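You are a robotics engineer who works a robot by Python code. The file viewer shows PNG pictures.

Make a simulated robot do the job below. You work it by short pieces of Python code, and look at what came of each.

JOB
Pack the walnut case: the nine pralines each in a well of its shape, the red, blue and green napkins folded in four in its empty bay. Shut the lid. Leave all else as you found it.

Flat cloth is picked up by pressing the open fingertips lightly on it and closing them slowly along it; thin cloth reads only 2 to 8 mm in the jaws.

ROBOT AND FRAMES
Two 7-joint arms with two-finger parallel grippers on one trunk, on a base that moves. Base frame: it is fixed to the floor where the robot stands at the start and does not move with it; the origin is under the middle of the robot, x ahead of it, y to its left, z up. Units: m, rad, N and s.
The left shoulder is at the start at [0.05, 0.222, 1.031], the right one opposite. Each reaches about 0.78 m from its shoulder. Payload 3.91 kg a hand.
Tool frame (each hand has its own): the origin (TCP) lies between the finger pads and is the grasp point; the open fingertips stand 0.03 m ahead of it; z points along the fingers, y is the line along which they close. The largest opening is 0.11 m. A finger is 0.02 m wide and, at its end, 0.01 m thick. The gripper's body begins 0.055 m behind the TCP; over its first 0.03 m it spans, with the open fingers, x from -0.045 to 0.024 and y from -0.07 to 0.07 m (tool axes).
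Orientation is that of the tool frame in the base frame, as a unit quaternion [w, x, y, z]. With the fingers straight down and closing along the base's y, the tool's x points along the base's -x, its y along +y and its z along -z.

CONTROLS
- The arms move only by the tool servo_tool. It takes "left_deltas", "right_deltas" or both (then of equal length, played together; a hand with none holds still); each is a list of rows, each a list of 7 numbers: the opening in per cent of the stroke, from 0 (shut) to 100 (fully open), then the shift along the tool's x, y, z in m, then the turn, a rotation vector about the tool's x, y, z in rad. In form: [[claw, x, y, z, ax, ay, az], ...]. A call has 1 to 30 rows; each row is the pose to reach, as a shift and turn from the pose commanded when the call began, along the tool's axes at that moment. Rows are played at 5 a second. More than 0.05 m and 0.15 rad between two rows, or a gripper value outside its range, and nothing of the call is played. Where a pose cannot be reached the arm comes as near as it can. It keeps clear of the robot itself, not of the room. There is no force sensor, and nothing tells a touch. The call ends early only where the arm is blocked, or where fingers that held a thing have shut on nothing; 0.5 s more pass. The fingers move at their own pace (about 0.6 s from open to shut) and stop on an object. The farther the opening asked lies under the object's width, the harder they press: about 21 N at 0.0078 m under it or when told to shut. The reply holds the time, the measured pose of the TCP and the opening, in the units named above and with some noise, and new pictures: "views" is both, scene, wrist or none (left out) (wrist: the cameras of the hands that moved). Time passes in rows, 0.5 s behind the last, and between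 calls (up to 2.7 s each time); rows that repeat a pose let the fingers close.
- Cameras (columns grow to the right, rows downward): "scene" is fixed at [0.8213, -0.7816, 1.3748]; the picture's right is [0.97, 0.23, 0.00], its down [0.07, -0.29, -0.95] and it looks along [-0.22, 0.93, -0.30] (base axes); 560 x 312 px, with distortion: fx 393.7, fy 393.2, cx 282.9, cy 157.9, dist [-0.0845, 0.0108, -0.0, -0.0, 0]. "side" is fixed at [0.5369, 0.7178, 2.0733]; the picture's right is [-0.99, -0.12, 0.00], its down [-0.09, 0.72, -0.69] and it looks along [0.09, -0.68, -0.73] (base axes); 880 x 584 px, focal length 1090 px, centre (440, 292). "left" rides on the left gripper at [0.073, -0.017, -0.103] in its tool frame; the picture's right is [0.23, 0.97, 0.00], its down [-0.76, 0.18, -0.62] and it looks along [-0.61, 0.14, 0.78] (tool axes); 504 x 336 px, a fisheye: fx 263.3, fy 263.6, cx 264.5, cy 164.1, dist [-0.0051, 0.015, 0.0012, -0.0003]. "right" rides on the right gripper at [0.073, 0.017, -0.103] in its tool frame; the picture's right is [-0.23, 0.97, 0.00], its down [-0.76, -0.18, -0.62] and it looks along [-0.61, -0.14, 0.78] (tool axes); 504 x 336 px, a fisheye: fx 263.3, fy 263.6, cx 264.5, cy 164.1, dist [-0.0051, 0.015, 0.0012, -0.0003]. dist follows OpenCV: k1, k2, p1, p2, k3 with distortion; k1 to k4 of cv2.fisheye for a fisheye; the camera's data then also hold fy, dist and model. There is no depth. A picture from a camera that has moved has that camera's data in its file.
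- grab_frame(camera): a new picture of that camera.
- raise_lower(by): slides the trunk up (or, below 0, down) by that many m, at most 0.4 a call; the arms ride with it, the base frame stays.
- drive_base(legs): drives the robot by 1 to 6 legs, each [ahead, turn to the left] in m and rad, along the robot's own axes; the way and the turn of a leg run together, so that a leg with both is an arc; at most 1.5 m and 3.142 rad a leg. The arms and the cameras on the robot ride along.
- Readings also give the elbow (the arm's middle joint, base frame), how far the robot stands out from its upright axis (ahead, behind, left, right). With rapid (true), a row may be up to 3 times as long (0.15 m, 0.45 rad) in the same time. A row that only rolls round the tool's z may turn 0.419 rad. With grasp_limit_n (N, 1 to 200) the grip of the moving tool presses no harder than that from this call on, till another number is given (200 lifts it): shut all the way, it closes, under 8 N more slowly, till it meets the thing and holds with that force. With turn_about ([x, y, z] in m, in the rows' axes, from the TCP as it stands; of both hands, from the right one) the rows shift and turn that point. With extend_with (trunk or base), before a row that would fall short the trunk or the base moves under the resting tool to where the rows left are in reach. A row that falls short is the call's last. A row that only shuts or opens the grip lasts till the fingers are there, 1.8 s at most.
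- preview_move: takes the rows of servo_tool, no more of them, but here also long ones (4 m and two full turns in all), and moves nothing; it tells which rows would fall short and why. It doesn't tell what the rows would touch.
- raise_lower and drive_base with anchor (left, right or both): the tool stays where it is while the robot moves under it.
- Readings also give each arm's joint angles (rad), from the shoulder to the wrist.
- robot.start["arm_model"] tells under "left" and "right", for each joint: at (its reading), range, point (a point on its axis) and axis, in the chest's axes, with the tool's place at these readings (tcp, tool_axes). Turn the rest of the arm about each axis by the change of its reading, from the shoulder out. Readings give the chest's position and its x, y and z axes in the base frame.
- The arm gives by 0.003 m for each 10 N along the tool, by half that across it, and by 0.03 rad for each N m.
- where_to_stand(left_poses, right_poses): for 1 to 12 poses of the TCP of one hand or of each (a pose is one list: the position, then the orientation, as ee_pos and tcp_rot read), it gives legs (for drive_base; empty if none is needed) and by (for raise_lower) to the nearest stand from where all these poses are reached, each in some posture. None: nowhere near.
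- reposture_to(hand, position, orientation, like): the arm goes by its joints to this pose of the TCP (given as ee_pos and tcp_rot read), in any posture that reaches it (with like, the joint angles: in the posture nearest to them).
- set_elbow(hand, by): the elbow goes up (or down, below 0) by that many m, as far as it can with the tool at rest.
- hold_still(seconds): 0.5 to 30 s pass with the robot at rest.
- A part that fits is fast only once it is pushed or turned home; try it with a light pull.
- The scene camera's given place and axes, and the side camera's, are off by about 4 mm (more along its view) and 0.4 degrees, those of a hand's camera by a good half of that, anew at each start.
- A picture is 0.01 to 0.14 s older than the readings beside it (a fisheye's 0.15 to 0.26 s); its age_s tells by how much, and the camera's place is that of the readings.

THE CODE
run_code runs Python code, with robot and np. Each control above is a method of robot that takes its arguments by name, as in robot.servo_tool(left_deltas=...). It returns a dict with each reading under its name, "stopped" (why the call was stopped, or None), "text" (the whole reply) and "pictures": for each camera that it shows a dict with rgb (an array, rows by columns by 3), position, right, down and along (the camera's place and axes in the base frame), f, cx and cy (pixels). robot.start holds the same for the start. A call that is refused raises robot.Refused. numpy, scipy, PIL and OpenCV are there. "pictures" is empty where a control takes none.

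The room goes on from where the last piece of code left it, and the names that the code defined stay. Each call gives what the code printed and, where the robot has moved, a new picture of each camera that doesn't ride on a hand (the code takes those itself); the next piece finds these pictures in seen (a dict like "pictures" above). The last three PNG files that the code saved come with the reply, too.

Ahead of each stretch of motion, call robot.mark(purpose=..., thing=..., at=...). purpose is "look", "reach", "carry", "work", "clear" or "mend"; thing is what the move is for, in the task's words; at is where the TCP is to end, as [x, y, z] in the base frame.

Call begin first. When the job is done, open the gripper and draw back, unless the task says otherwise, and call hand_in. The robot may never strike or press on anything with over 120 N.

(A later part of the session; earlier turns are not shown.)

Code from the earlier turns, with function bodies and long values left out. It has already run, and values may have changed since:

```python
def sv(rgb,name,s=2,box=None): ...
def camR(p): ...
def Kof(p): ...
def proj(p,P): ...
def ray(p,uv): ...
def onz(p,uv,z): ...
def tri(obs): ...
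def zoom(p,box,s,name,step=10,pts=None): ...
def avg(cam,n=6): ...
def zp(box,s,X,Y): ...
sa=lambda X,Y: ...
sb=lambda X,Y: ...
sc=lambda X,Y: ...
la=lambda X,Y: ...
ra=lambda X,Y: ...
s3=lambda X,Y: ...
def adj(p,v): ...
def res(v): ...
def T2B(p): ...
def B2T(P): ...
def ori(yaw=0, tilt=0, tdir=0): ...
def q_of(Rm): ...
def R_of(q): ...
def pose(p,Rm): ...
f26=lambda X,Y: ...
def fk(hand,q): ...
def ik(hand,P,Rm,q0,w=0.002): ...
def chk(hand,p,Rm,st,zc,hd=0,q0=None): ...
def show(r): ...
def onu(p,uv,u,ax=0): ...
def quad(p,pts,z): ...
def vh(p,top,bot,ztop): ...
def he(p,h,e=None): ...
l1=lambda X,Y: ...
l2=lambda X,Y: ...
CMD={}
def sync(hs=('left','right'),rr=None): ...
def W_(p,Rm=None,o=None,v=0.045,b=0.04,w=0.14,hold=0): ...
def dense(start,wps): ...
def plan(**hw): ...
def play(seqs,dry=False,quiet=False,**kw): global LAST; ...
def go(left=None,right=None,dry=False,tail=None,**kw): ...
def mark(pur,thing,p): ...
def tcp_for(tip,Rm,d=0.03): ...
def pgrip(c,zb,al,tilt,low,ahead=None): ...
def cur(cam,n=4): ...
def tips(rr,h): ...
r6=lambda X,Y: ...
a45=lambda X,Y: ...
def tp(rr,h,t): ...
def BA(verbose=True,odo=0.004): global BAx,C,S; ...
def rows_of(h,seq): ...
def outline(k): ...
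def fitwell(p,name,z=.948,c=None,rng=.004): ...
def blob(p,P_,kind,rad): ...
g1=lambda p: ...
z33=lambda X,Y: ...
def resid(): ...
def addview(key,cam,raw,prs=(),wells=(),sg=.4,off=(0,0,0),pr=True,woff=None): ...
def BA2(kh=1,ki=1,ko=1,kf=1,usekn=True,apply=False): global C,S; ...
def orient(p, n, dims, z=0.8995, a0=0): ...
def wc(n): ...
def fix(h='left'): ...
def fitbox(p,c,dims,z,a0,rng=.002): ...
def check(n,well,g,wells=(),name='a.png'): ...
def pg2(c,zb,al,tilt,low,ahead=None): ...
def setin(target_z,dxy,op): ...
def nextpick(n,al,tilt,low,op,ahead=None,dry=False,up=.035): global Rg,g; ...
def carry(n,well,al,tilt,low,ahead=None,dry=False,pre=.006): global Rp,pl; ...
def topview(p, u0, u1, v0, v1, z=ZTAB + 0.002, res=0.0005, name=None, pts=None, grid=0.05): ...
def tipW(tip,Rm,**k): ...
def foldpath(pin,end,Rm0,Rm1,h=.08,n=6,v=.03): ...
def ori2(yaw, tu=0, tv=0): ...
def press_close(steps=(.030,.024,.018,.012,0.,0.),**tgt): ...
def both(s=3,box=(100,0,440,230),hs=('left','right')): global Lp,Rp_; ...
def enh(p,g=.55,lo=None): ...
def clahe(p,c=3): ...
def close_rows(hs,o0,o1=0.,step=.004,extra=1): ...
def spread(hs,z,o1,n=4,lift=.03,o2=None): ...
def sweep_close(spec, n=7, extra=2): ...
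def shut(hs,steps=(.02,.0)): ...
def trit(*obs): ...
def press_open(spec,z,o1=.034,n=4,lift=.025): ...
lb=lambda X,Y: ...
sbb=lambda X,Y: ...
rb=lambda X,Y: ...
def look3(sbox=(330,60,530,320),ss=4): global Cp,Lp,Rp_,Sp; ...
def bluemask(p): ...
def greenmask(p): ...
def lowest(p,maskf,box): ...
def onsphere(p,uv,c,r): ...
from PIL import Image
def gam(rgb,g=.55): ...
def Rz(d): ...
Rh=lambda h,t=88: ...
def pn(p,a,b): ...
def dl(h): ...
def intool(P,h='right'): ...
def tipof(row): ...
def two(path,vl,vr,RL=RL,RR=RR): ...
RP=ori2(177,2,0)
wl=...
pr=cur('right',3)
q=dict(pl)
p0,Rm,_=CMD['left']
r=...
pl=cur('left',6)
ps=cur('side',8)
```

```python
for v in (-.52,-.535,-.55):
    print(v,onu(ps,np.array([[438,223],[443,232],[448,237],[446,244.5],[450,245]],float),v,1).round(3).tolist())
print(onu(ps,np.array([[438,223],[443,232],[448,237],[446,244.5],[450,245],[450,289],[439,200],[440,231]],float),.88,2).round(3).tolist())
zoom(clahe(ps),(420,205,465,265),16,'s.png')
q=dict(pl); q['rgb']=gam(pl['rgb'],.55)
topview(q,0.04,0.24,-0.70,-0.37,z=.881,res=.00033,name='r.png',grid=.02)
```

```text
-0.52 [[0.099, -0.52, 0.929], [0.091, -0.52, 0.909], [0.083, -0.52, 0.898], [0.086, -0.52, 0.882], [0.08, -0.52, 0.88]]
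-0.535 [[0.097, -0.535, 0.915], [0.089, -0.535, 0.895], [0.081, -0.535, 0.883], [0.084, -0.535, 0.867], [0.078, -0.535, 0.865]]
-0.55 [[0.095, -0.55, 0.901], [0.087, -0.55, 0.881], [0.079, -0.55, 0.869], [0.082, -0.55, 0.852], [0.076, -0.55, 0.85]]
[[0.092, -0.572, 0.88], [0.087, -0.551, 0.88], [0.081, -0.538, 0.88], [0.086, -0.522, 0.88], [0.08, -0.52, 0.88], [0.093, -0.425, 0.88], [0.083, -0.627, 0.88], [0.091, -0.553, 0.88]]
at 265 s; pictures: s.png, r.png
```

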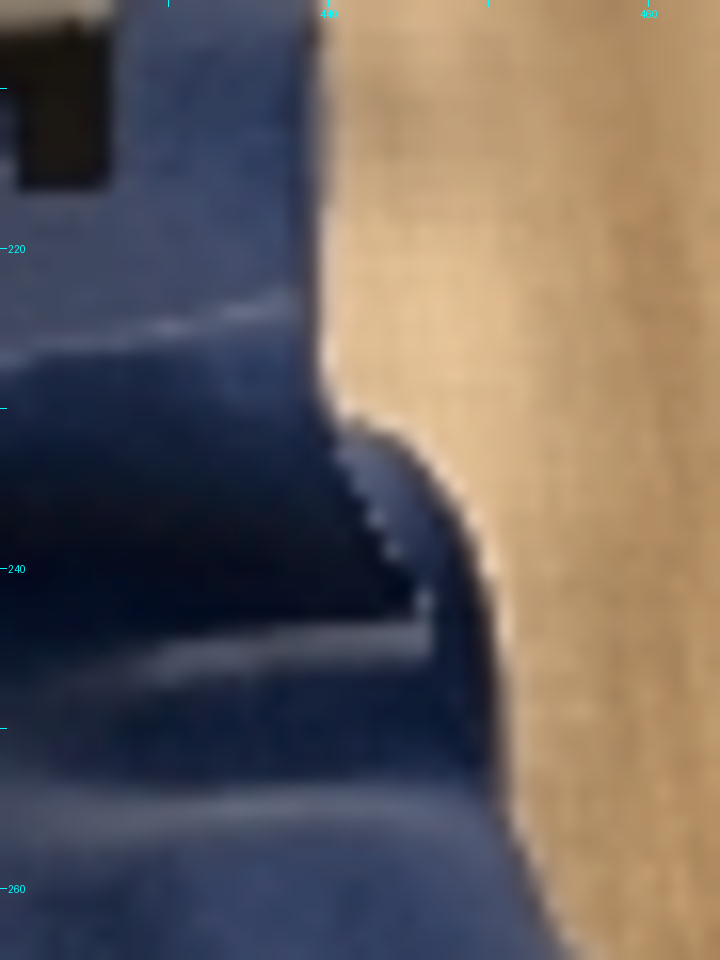

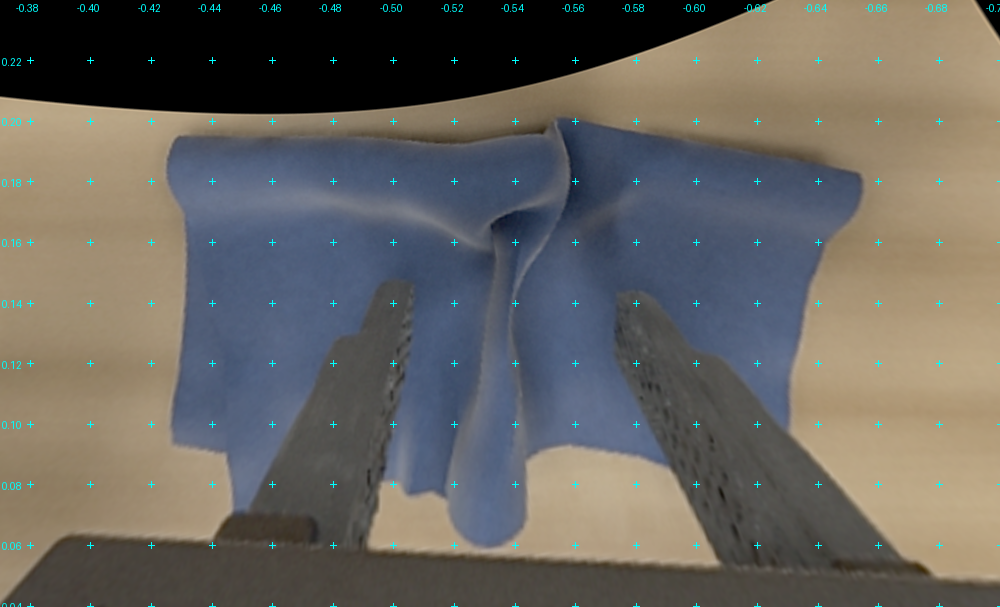

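```python
mark('mend','blue napkin',(0.141,-0.535,0.879))
r=go(left=[tipW((0.142,-0.535,0.888),RP,o=.05,v=.008),tipW((0.141,-0.535,0.879),RP,o=.048,v=.005)])
r=shut(('left',),(.03,.012,0.))
pl=cur('left',4); pl=cur('left',6); ps=cur('side',8)
zoom(gam(pl['rgb'],.5),(150,10,400,200),4,'l.png')
zoom(gam(ps['rgb'],.5),(365,185,475,300),8,'s.png')
```

```text
left 4 rows -> [ 0.1399 -0.5351  0.9117] err mm [-0.1 -0.1  2.7] deg [-0.   0.3  0.2] open 0.0464 q [ 1.6  -0.27 -2.06  1.18 -1.37  1.12  1.32] t 266.4
left 3 rows -> [ 0.1397 -0.5356  0.9118] err mm [-0.2 -0.6  2.8] deg [-0.2  0.1 -0.3] open 0.0034 q [ 1.6  -0.27 -2.06  1.18 -1.37  1.12  1.31] t 272.8
at 273 s; pictures: scene, side, l.png, s.png
```

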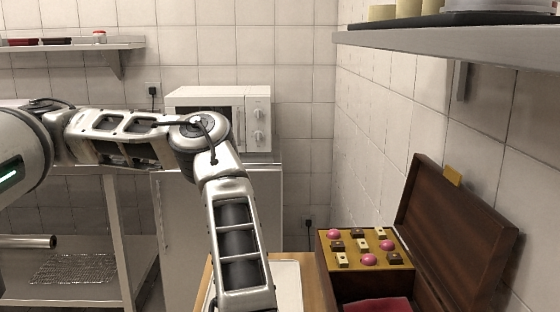

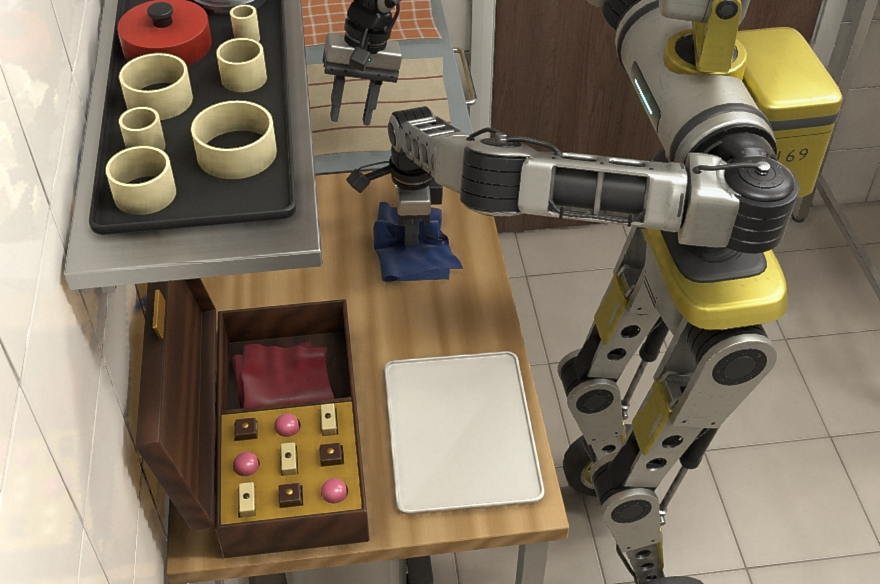

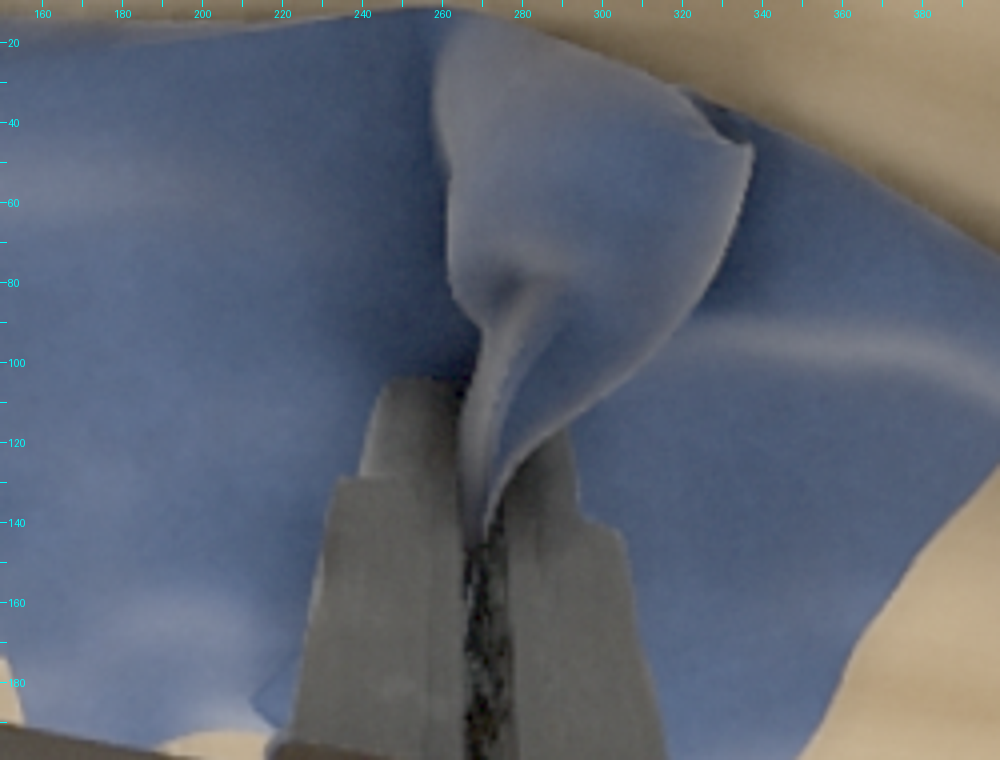

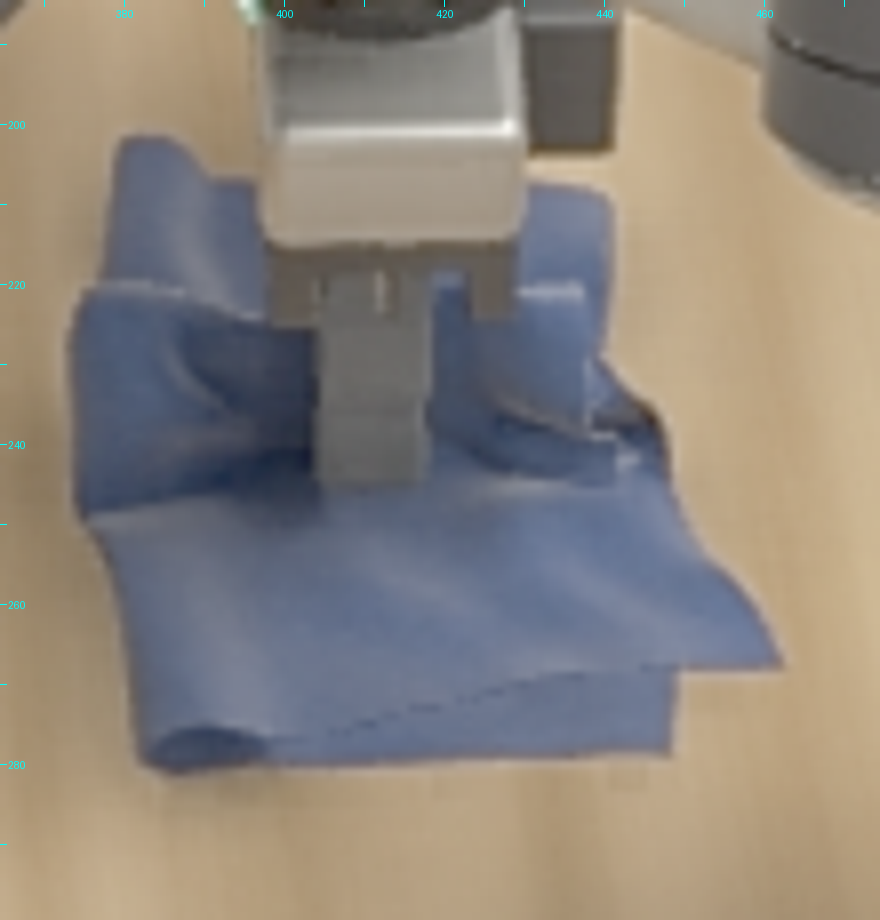

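```python
mark('carry','blue napkin',(0.141,-0.535,0.93))
r=go(left=[tipW((0.141,-0.535,0.93),RP,v=.014)])
pl=cur('left',4); pl=cur('left',6); ps=cur('side',8); pr=cur('right',4)
zoom(gam(pl['rgb'],.5),(150,0,400,200),4,'l.png')
zoom(gam(ps['rgb'],.5),(365,175,475,290),8,'s.png')
```

```text
left 5 rows -> [ 0.1395 -0.5347  0.9613] err mm [-0.5  0.3  1.3] deg [-0.2  0.1 -0.3] open 0.0032 q [ 1.7  -0.24 -1.98  1.25 -1.32  1.19  1.32] t 274.2
at 274 s; pictures: scene, side, l.png, s.png
```

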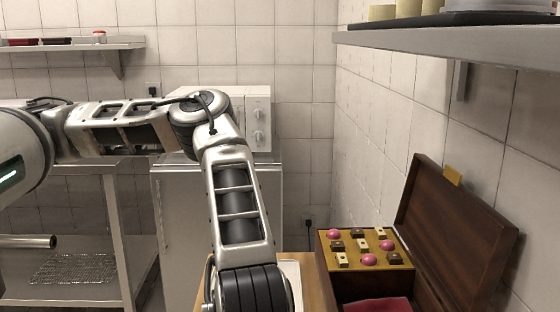

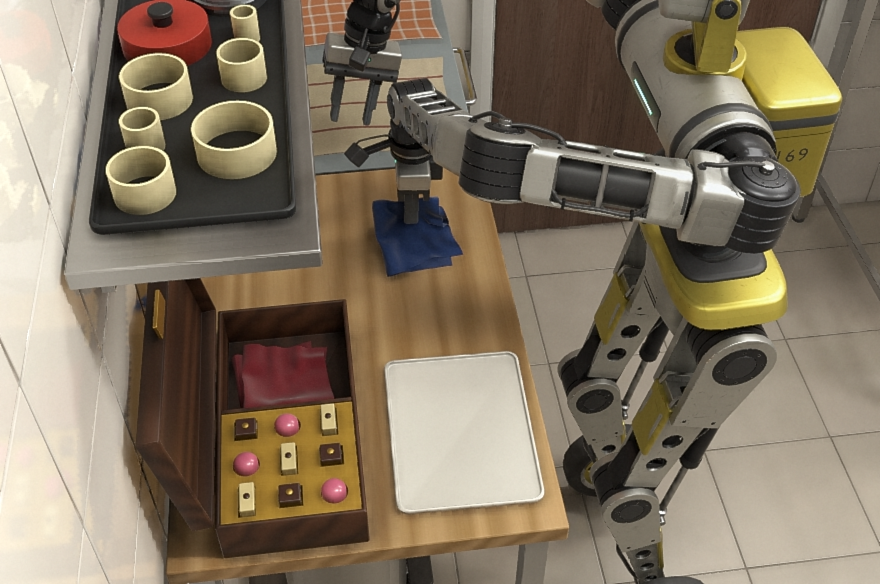

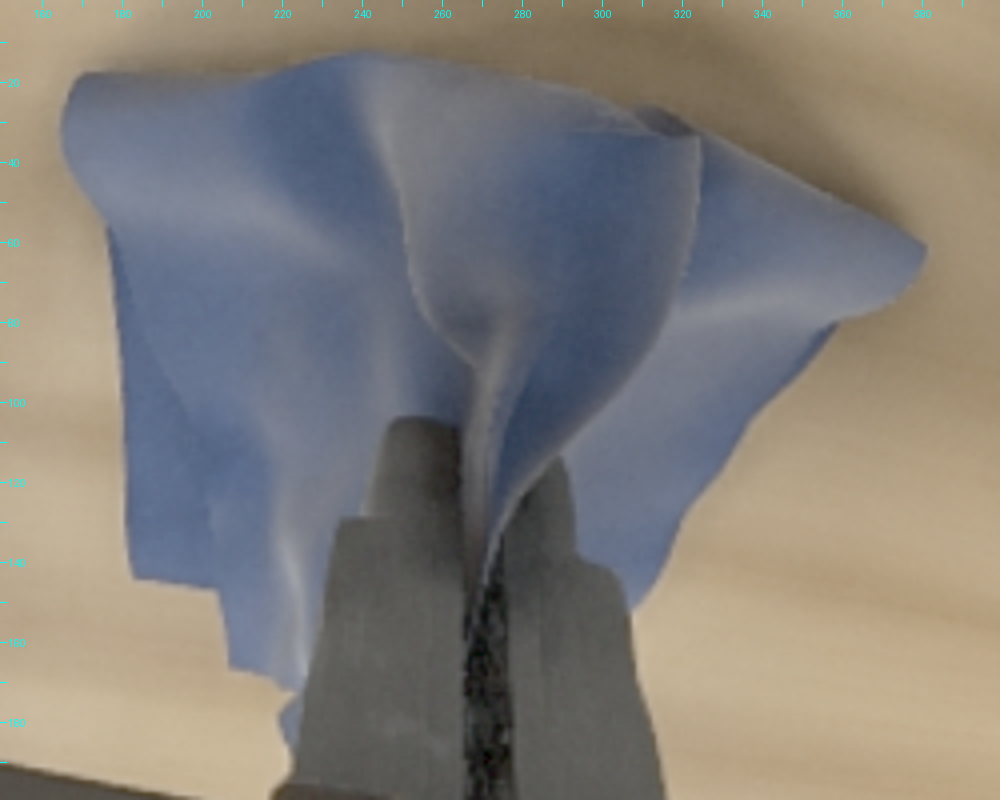

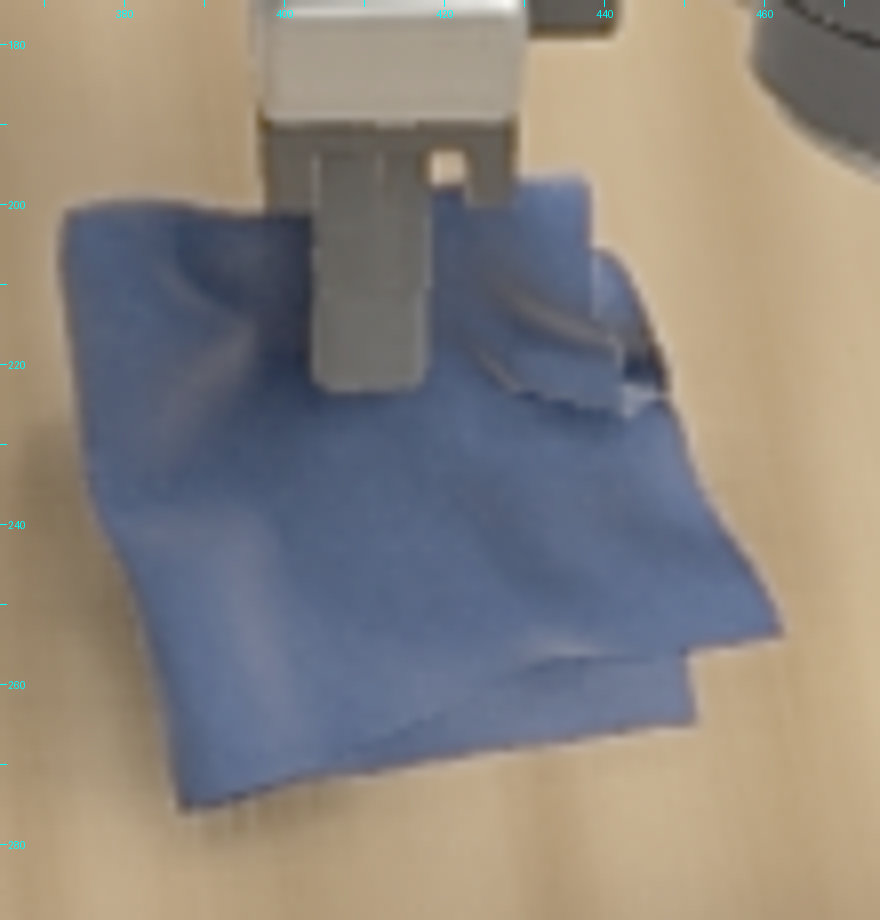

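```python
mark('carry','blue napkin',(0.337,-0.43,1.012))
RB=ori2(180,7,0)
wl=[tipW((0.143,-0.533,0.975),RP,v=.022),tipW((0.19,-0.50,1.01),ori2(179,4,0),v=.03),tipW((0.30,-0.445,1.015),RB,v=.03),tipW((0.337,-0.43,1.012),RB,v=.015)]
r=go(left=wl,dry=True)
r=go(left=wl)
pl=cur('left',4); pl=cur('left',6); ps=cur('side',8); pr=cur('right',4); pc=cur('scene',4)
Image.fromarray(np.vstack([gam(pl['rgb'],.6),gam(pr['rgb'],.6)])).resize((756,1008),Image.BICUBIC).save('r.png')
zoom(gam(pc['rgb'],.55),(280,150,520,312),4,'c.png')
```

```text
13 rows; every row is in reach
left 13 rows -> [ 0.3324 -0.4301  1.0425] err mm [-1.  -0.1  0.7] deg [-0.1  0.2  0.1] open 0.0032 q [ 1.64 -0.32 -1.9   0.28 -1.27  1.44  0.55] t 277.1
at 278 s; pictures: scene, side, r.png, c.png
```

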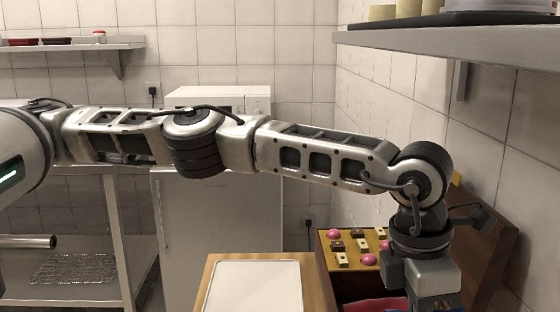

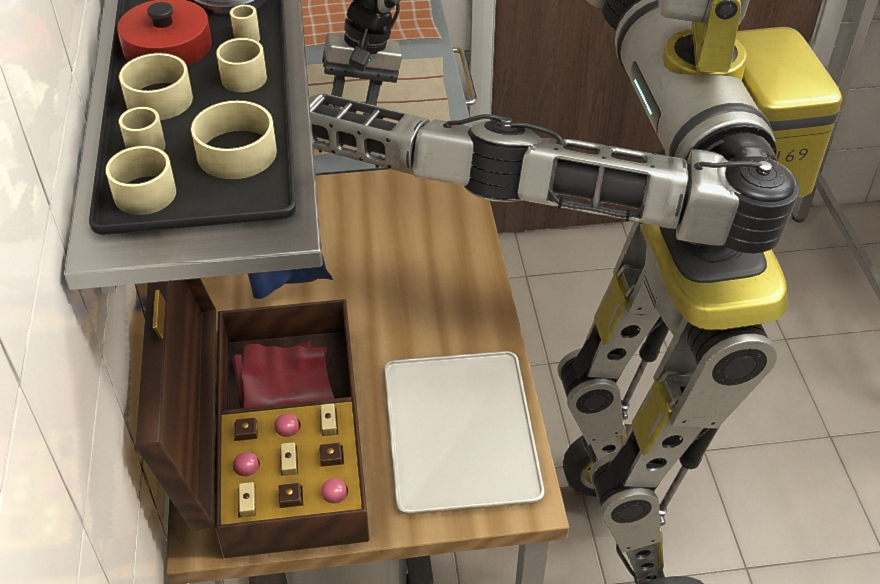

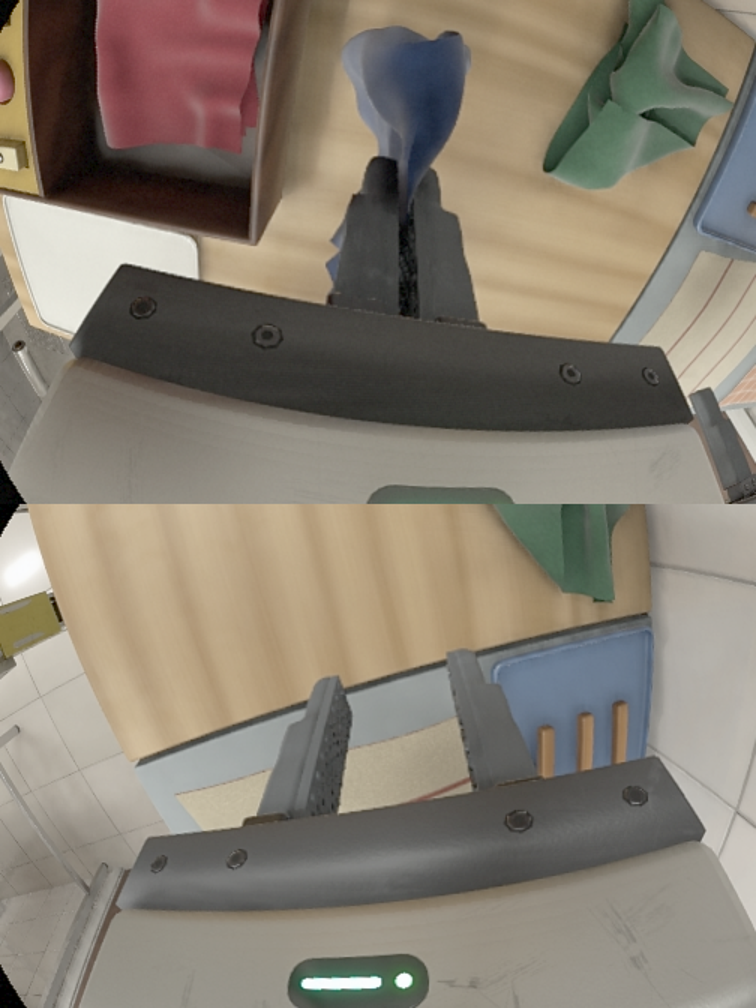

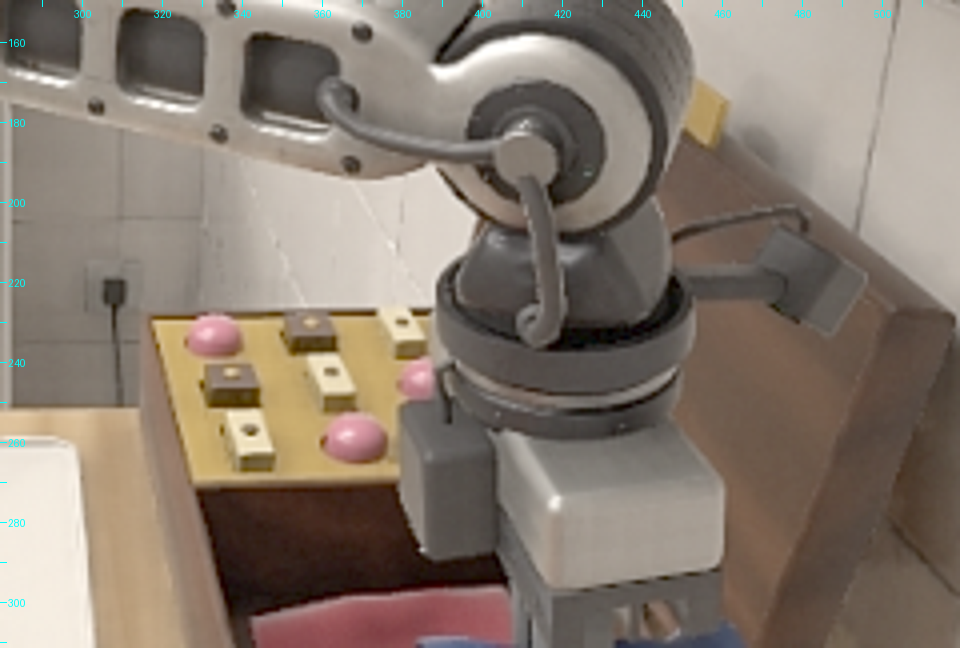

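```python
zoom(gam(ps['rgb'],.5),(235,255,350,315),8,'s.png')
zoom(gam(pl['rgb'],.5),(200,0,330,210),5,'l.png')
print(trit((ps,(254,297)),(pl,(229,42))))
print(trit((ps,(332,279)),(pl,(217,176))),trit((ps,(332,279)),(pl,(220,161))))
for v in (-.40,-.41,-.42,-.43): print(onu(ps,np.array([[254,297],[332,279],[300,284]],float),v,1).round(3).tolist())
```

```text
(array([ 0.3739, -0.3962,  0.9355]), np.float64(9.0))
(array([ 0.262 , -0.4045,  0.9548]), np.float64(8.8)) (array([ 0.2661, -0.4076,  0.9456]), np.float64(2.5))
[[0.382, -0.4, 0.929], [0.268, -0.4, 0.951], [0.314, -0.4, 0.947]]
[[0.383, -0.41, 0.919], [0.268, -0.41, 0.941], [0.314, -0.41, 0.937]]
[[0.384, -0.42, 0.908], [0.268, -0.42, 0.931], [0.315, -0.42, 0.927]]
[[0.385, -0.43, 0.898], [0.268, -0.43, 0.92], [0.315, -0.43, 0.916]]
at 278 s; pictures: s.png, l.png
```

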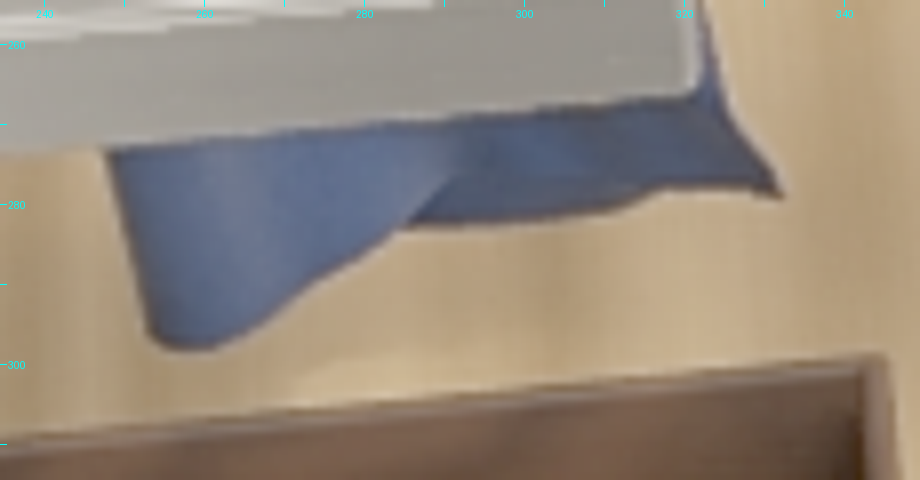

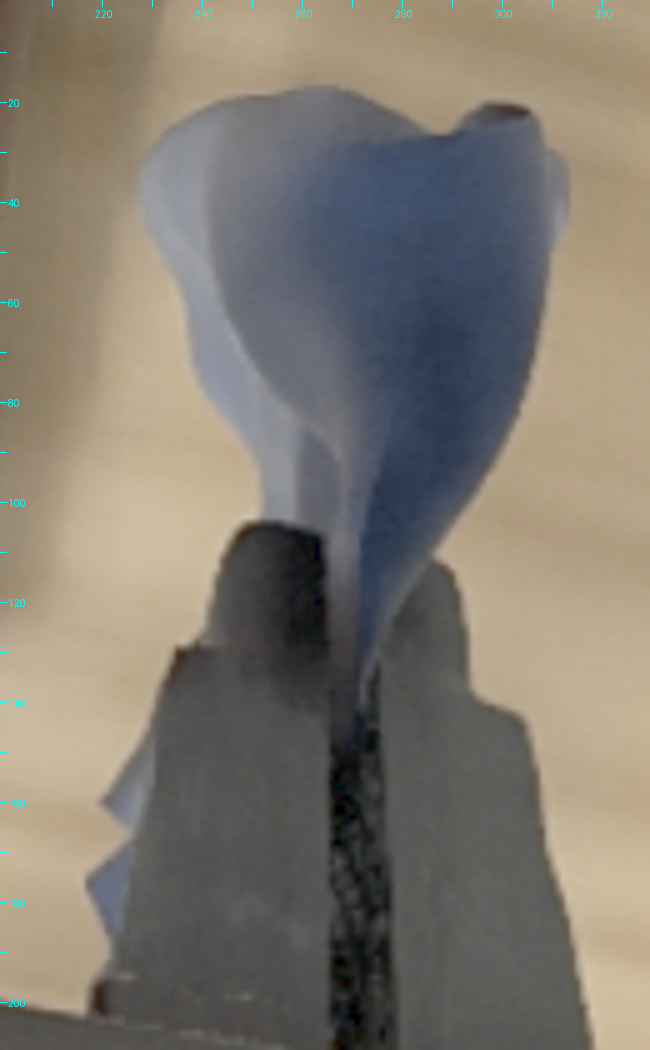

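```python
RB2=ori2(180,7,-8)
wl=[tipW((0.346,-0.385,1.003),RB,v=.022,b=.02),tipW((0.346,-0.345,0.992),RB,v=.018,b=.02),tipW((0.346,-0.305,0.972),ori2(180,7,-3),v=.016,b=.02),tipW((0.346,-0.275,0.935),ori2(180,7,-6),v=.014,b=.02),tipW((0.346,-0.258,0.91),RB2,v=.009)]
r=go(left=wl,dry=True)
mark('carry','blue napkin',(0.346,-0.258,0.91))
r=go(left=wl)
pl=cur('left',4); pl=cur('left',6); ps=cur('side',8)
zoom(gam(pl['rgb'],.5),(100,0,450,230),3,'l.png')
zoom(gam(ps['rgb'],.5),(215,290,365,430),6,'s.png')
```

```text
16 rows; every row is in reach
left 16 rows -> [ 0.3423 -0.2536  0.9408] err mm [-0.1  0.2  1.3] deg [-0.1  0.1  0.3] open 0.0032 q [ 1.52  0.29 -1.88  0.8  -1.3   1.13  0.43] t 281.3
at 281 s; pictures: scene, side, l.png, s.png
```

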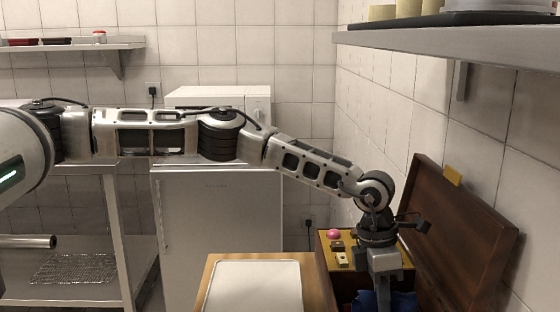

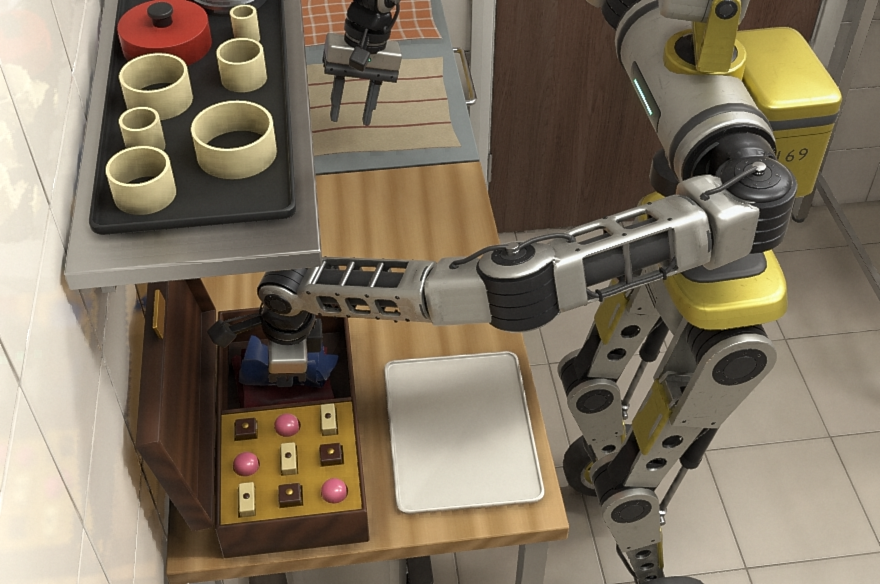

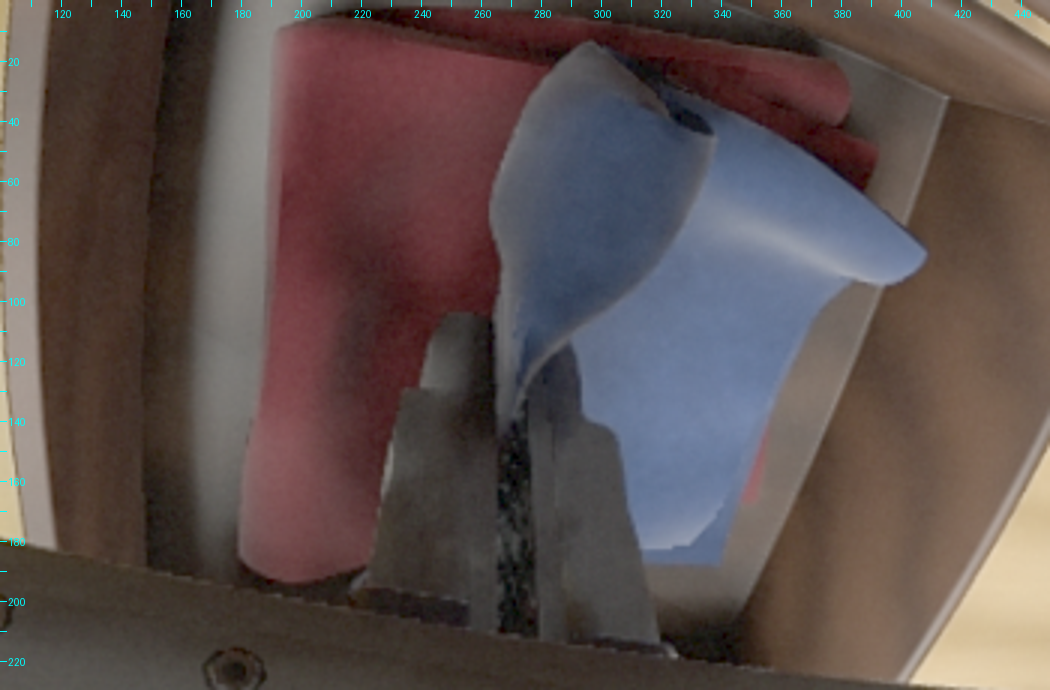

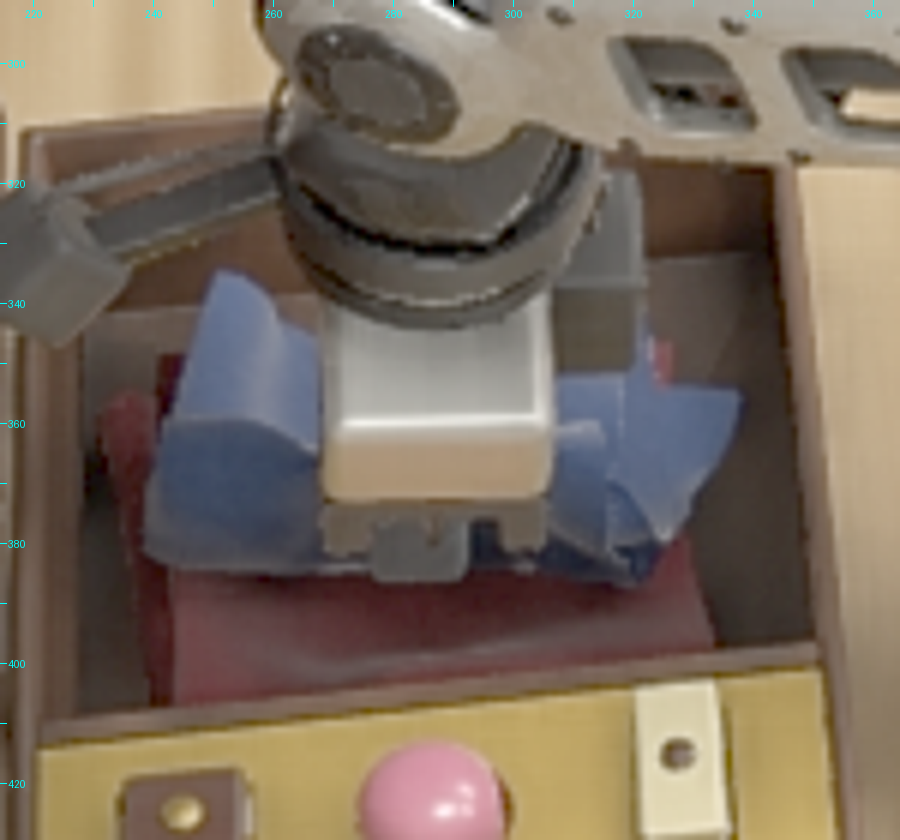

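```python
def rowt(tip,Rm,o): return (tcp_for(tip,Rm),Rm,o)
mark('clear','blue napkin',(0.325,-0.25,1.0))
rows=[rowt((0.346,-0.252,0.910),RB2,.016),rowt((0.346,-0.245,0.911),RB2,.031),rowt((0.346,-0.240,0.912),RB2,.042),rowt((0.346,-0.240,0.917),RB2,.042),
      rowt((0.346,-0.233,0.923),RB2,.034),rowt((0.346,-0.226,0.926),RB2,.022),rowt((0.346,-0.223,0.930),RB2,.02),rowt((0.345,-0.223,0.945),RB2,.02),rowt((0.34,-0.228,0.968),ori2(180,6,-5),.026),rowt((0.333,-0.238,0.988),ori2(180,5,-2),.034),rowt((0.328,-0.246,0.997),ori2(180,5,0),.04)]
r=play({'left':rows},dry=True)
r=play({'left':rows})
pl=cur('left',4); pl=cur('left',6); ps=cur('side',8)
zoom(gam(pl['rgb'],.5),(130,0,420,200),3.5,'l.png')
zoom(gam(ps['rgb'],.5),(215,290,365,430),6,'s.png')
```

```text
11 rows; every row is in reach
left 11 rows -> [ 0.3254 -0.2461  1.0275] err mm [-0.  -0.1  0.6] deg [ 0.1  0.  -0. ] open 0.04 q [ 1.74  0.31 -1.96  0.96 -1.29  1.32  0.56] t 284.0
at 284 s; pictures: scene, side, l.png, s.png
```

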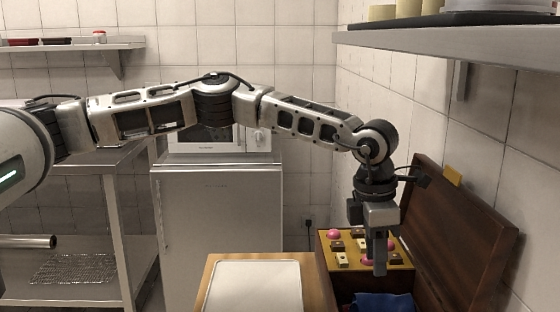

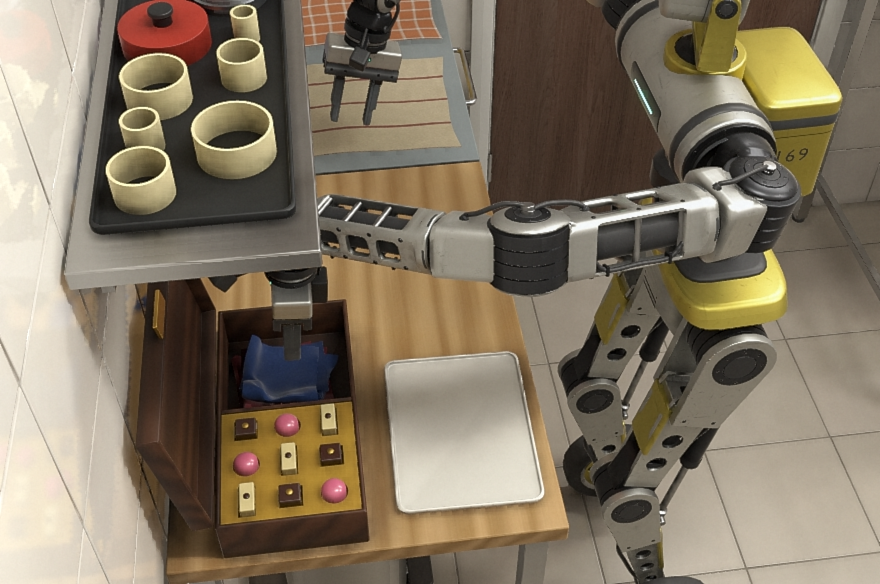

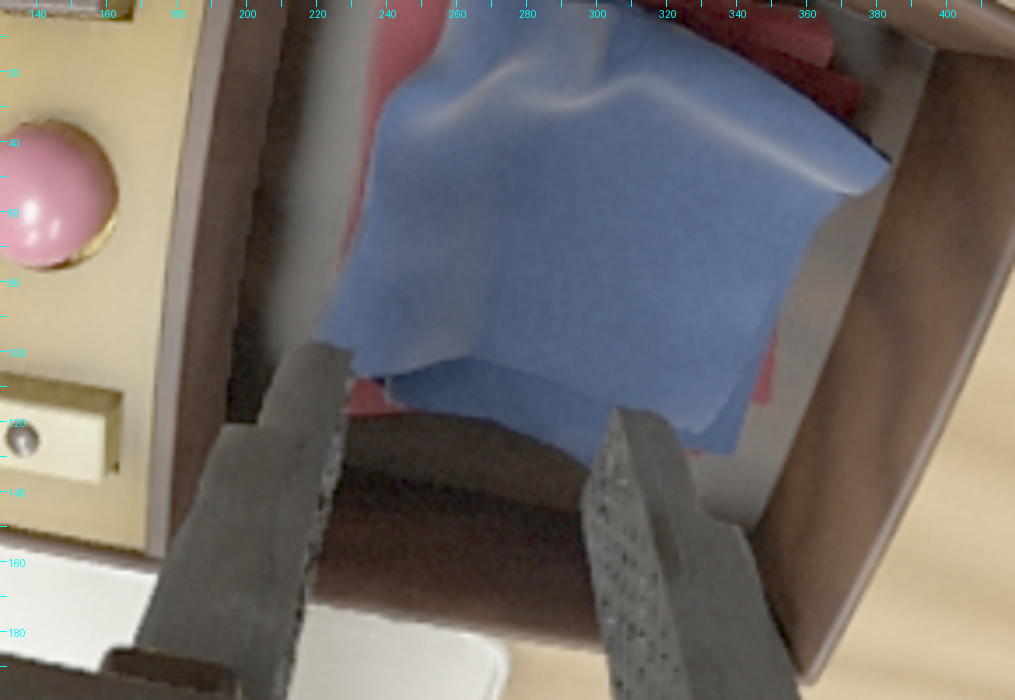

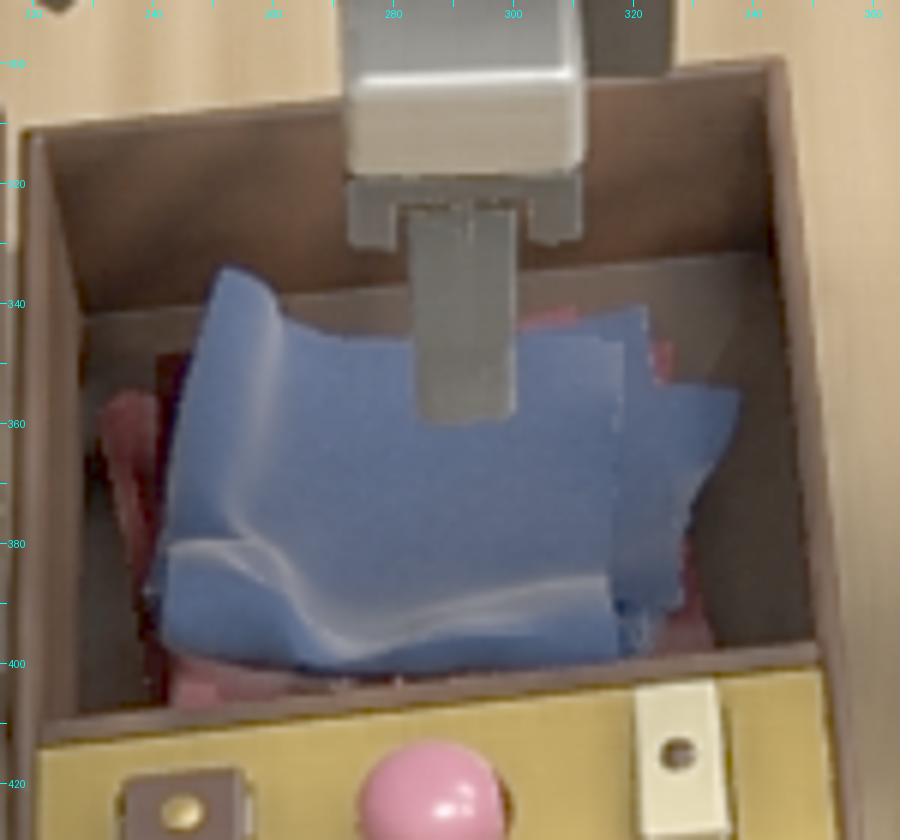

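```python
print('top',trit((ps,(318,346.5)),(pl,(331,122))))
print('2nd',trit((ps,(322,340.5)),(pl,(340,129))))
print('tube end',trit((ps,(253,334)),(pl,(383,46))))
print('spine hem',trit((ps,(316,392)),(pl,(233,107))))
print('A',onu(ps,np.array([[337.5,354.5]]),.895,2))
pc=cur('scene',8)
zoom(gam(pc['rgb'],.5),(320,255,450,312),7,'c.png')
Image.fromarray(gam(pl['rgb'],.6)).resize((1008,672),Image.BICUBIC).save('l.png')
pr=cur('right',6)
Image.fromarray(gam(pr['rgb'],.6)).resize((1008,672),Image.BICUBIC).save('r.png')
```

```text
top (array([ 0.2969, -0.3255,  0.8927]), np.float64(0.4))
2nd (array([ 0.2906, -0.3391,  0.8894]), np.float64(0.3))
tube end (array([ 0.386 , -0.3366,  0.9204]), np.float64(1.3))
spine hem (array([ 0.3016, -0.2261,  0.9167]), np.float64(1.5))
A [[ 0.27001213 -0.30555273  0.895     ]]
at 284 s; pictures: c.png, l.png, r.png
```

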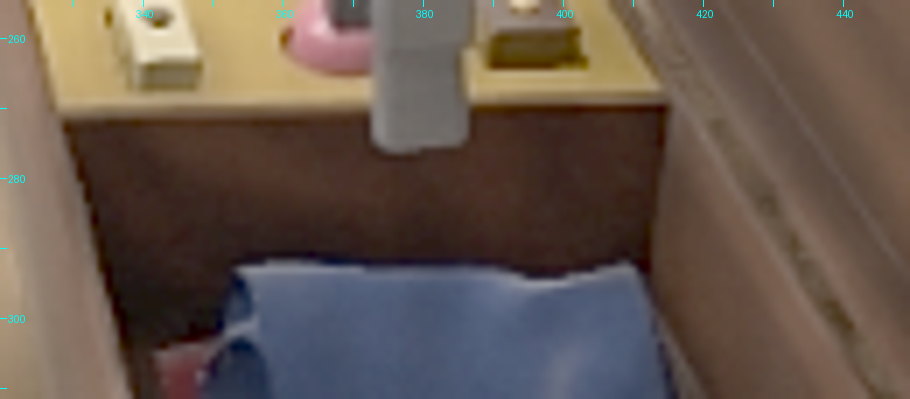

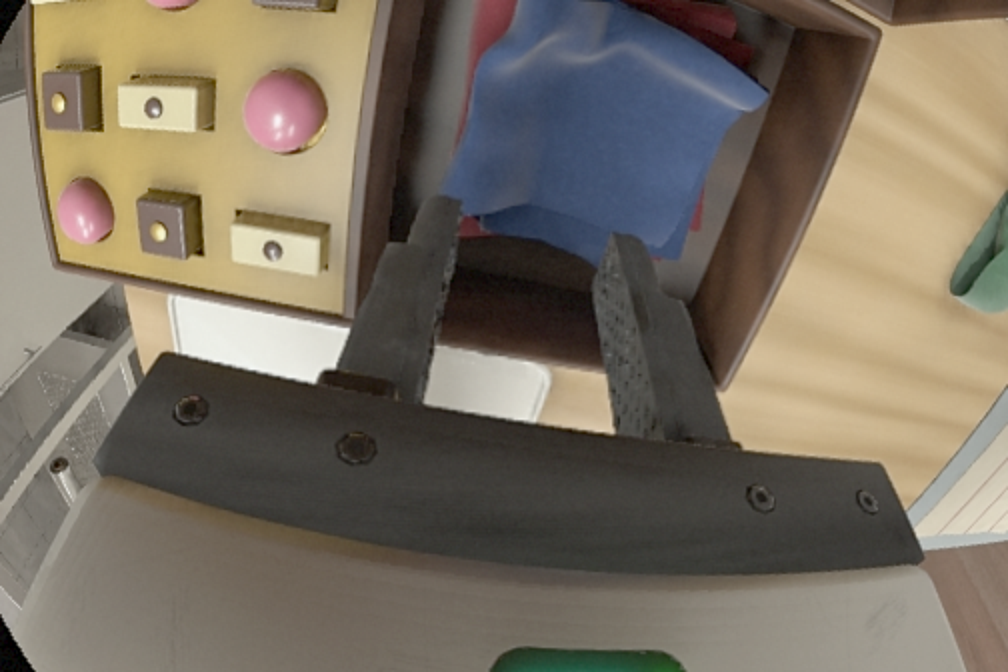

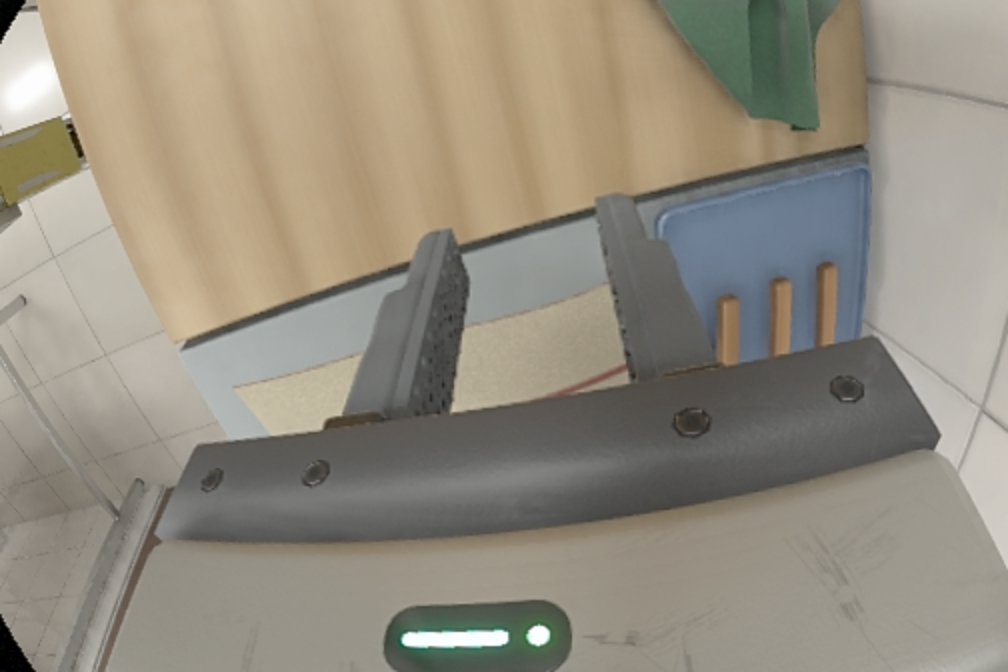

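```python
RV=ori2(180,1,0)
mark('mend','blue napkin',(0.277,-0.295,0.915))
wl=[tipW((0.29,-0.285,0.975),RV,o=.012,v=.03,b=.02),tipW((0.278,-0.294,0.945),RV,o=0.,v=.02,b=.015),tipW((0.277,-0.295,0.915),RV,o=0.,v=.012)]
r=go(left=wl,dry=True)
r=go(left=wl)
pl=cur('left',3); pl=cur('left',6); ps=cur('side',6)
zoom(gam(pl['rgb'],.5),(150,0,420,200),3.8,'l.png',pts=proj(pl,T2B(np.array([[0.27,-0.3055,0.89],[0.2906,-0.3391,0.8894],[0.2969,-0.3255,0.8927]]))))
zoom(gam(ps['rgb'],.5),(215,290,385,430),6,'s.png')
```

```text
8 rows; every row is in reach
left 8 rows -> [ 0.2762 -0.2954  0.9455] err mm [-0.3 -0.4  0.5] deg [-0.1  0.4 -0. ] open 0.0 q [ 1.62  0.28 -2.    1.12 -1.34  1.22  0.76] t 285.9
at 286 s; pictures: scene, side, l.png, s.png
```

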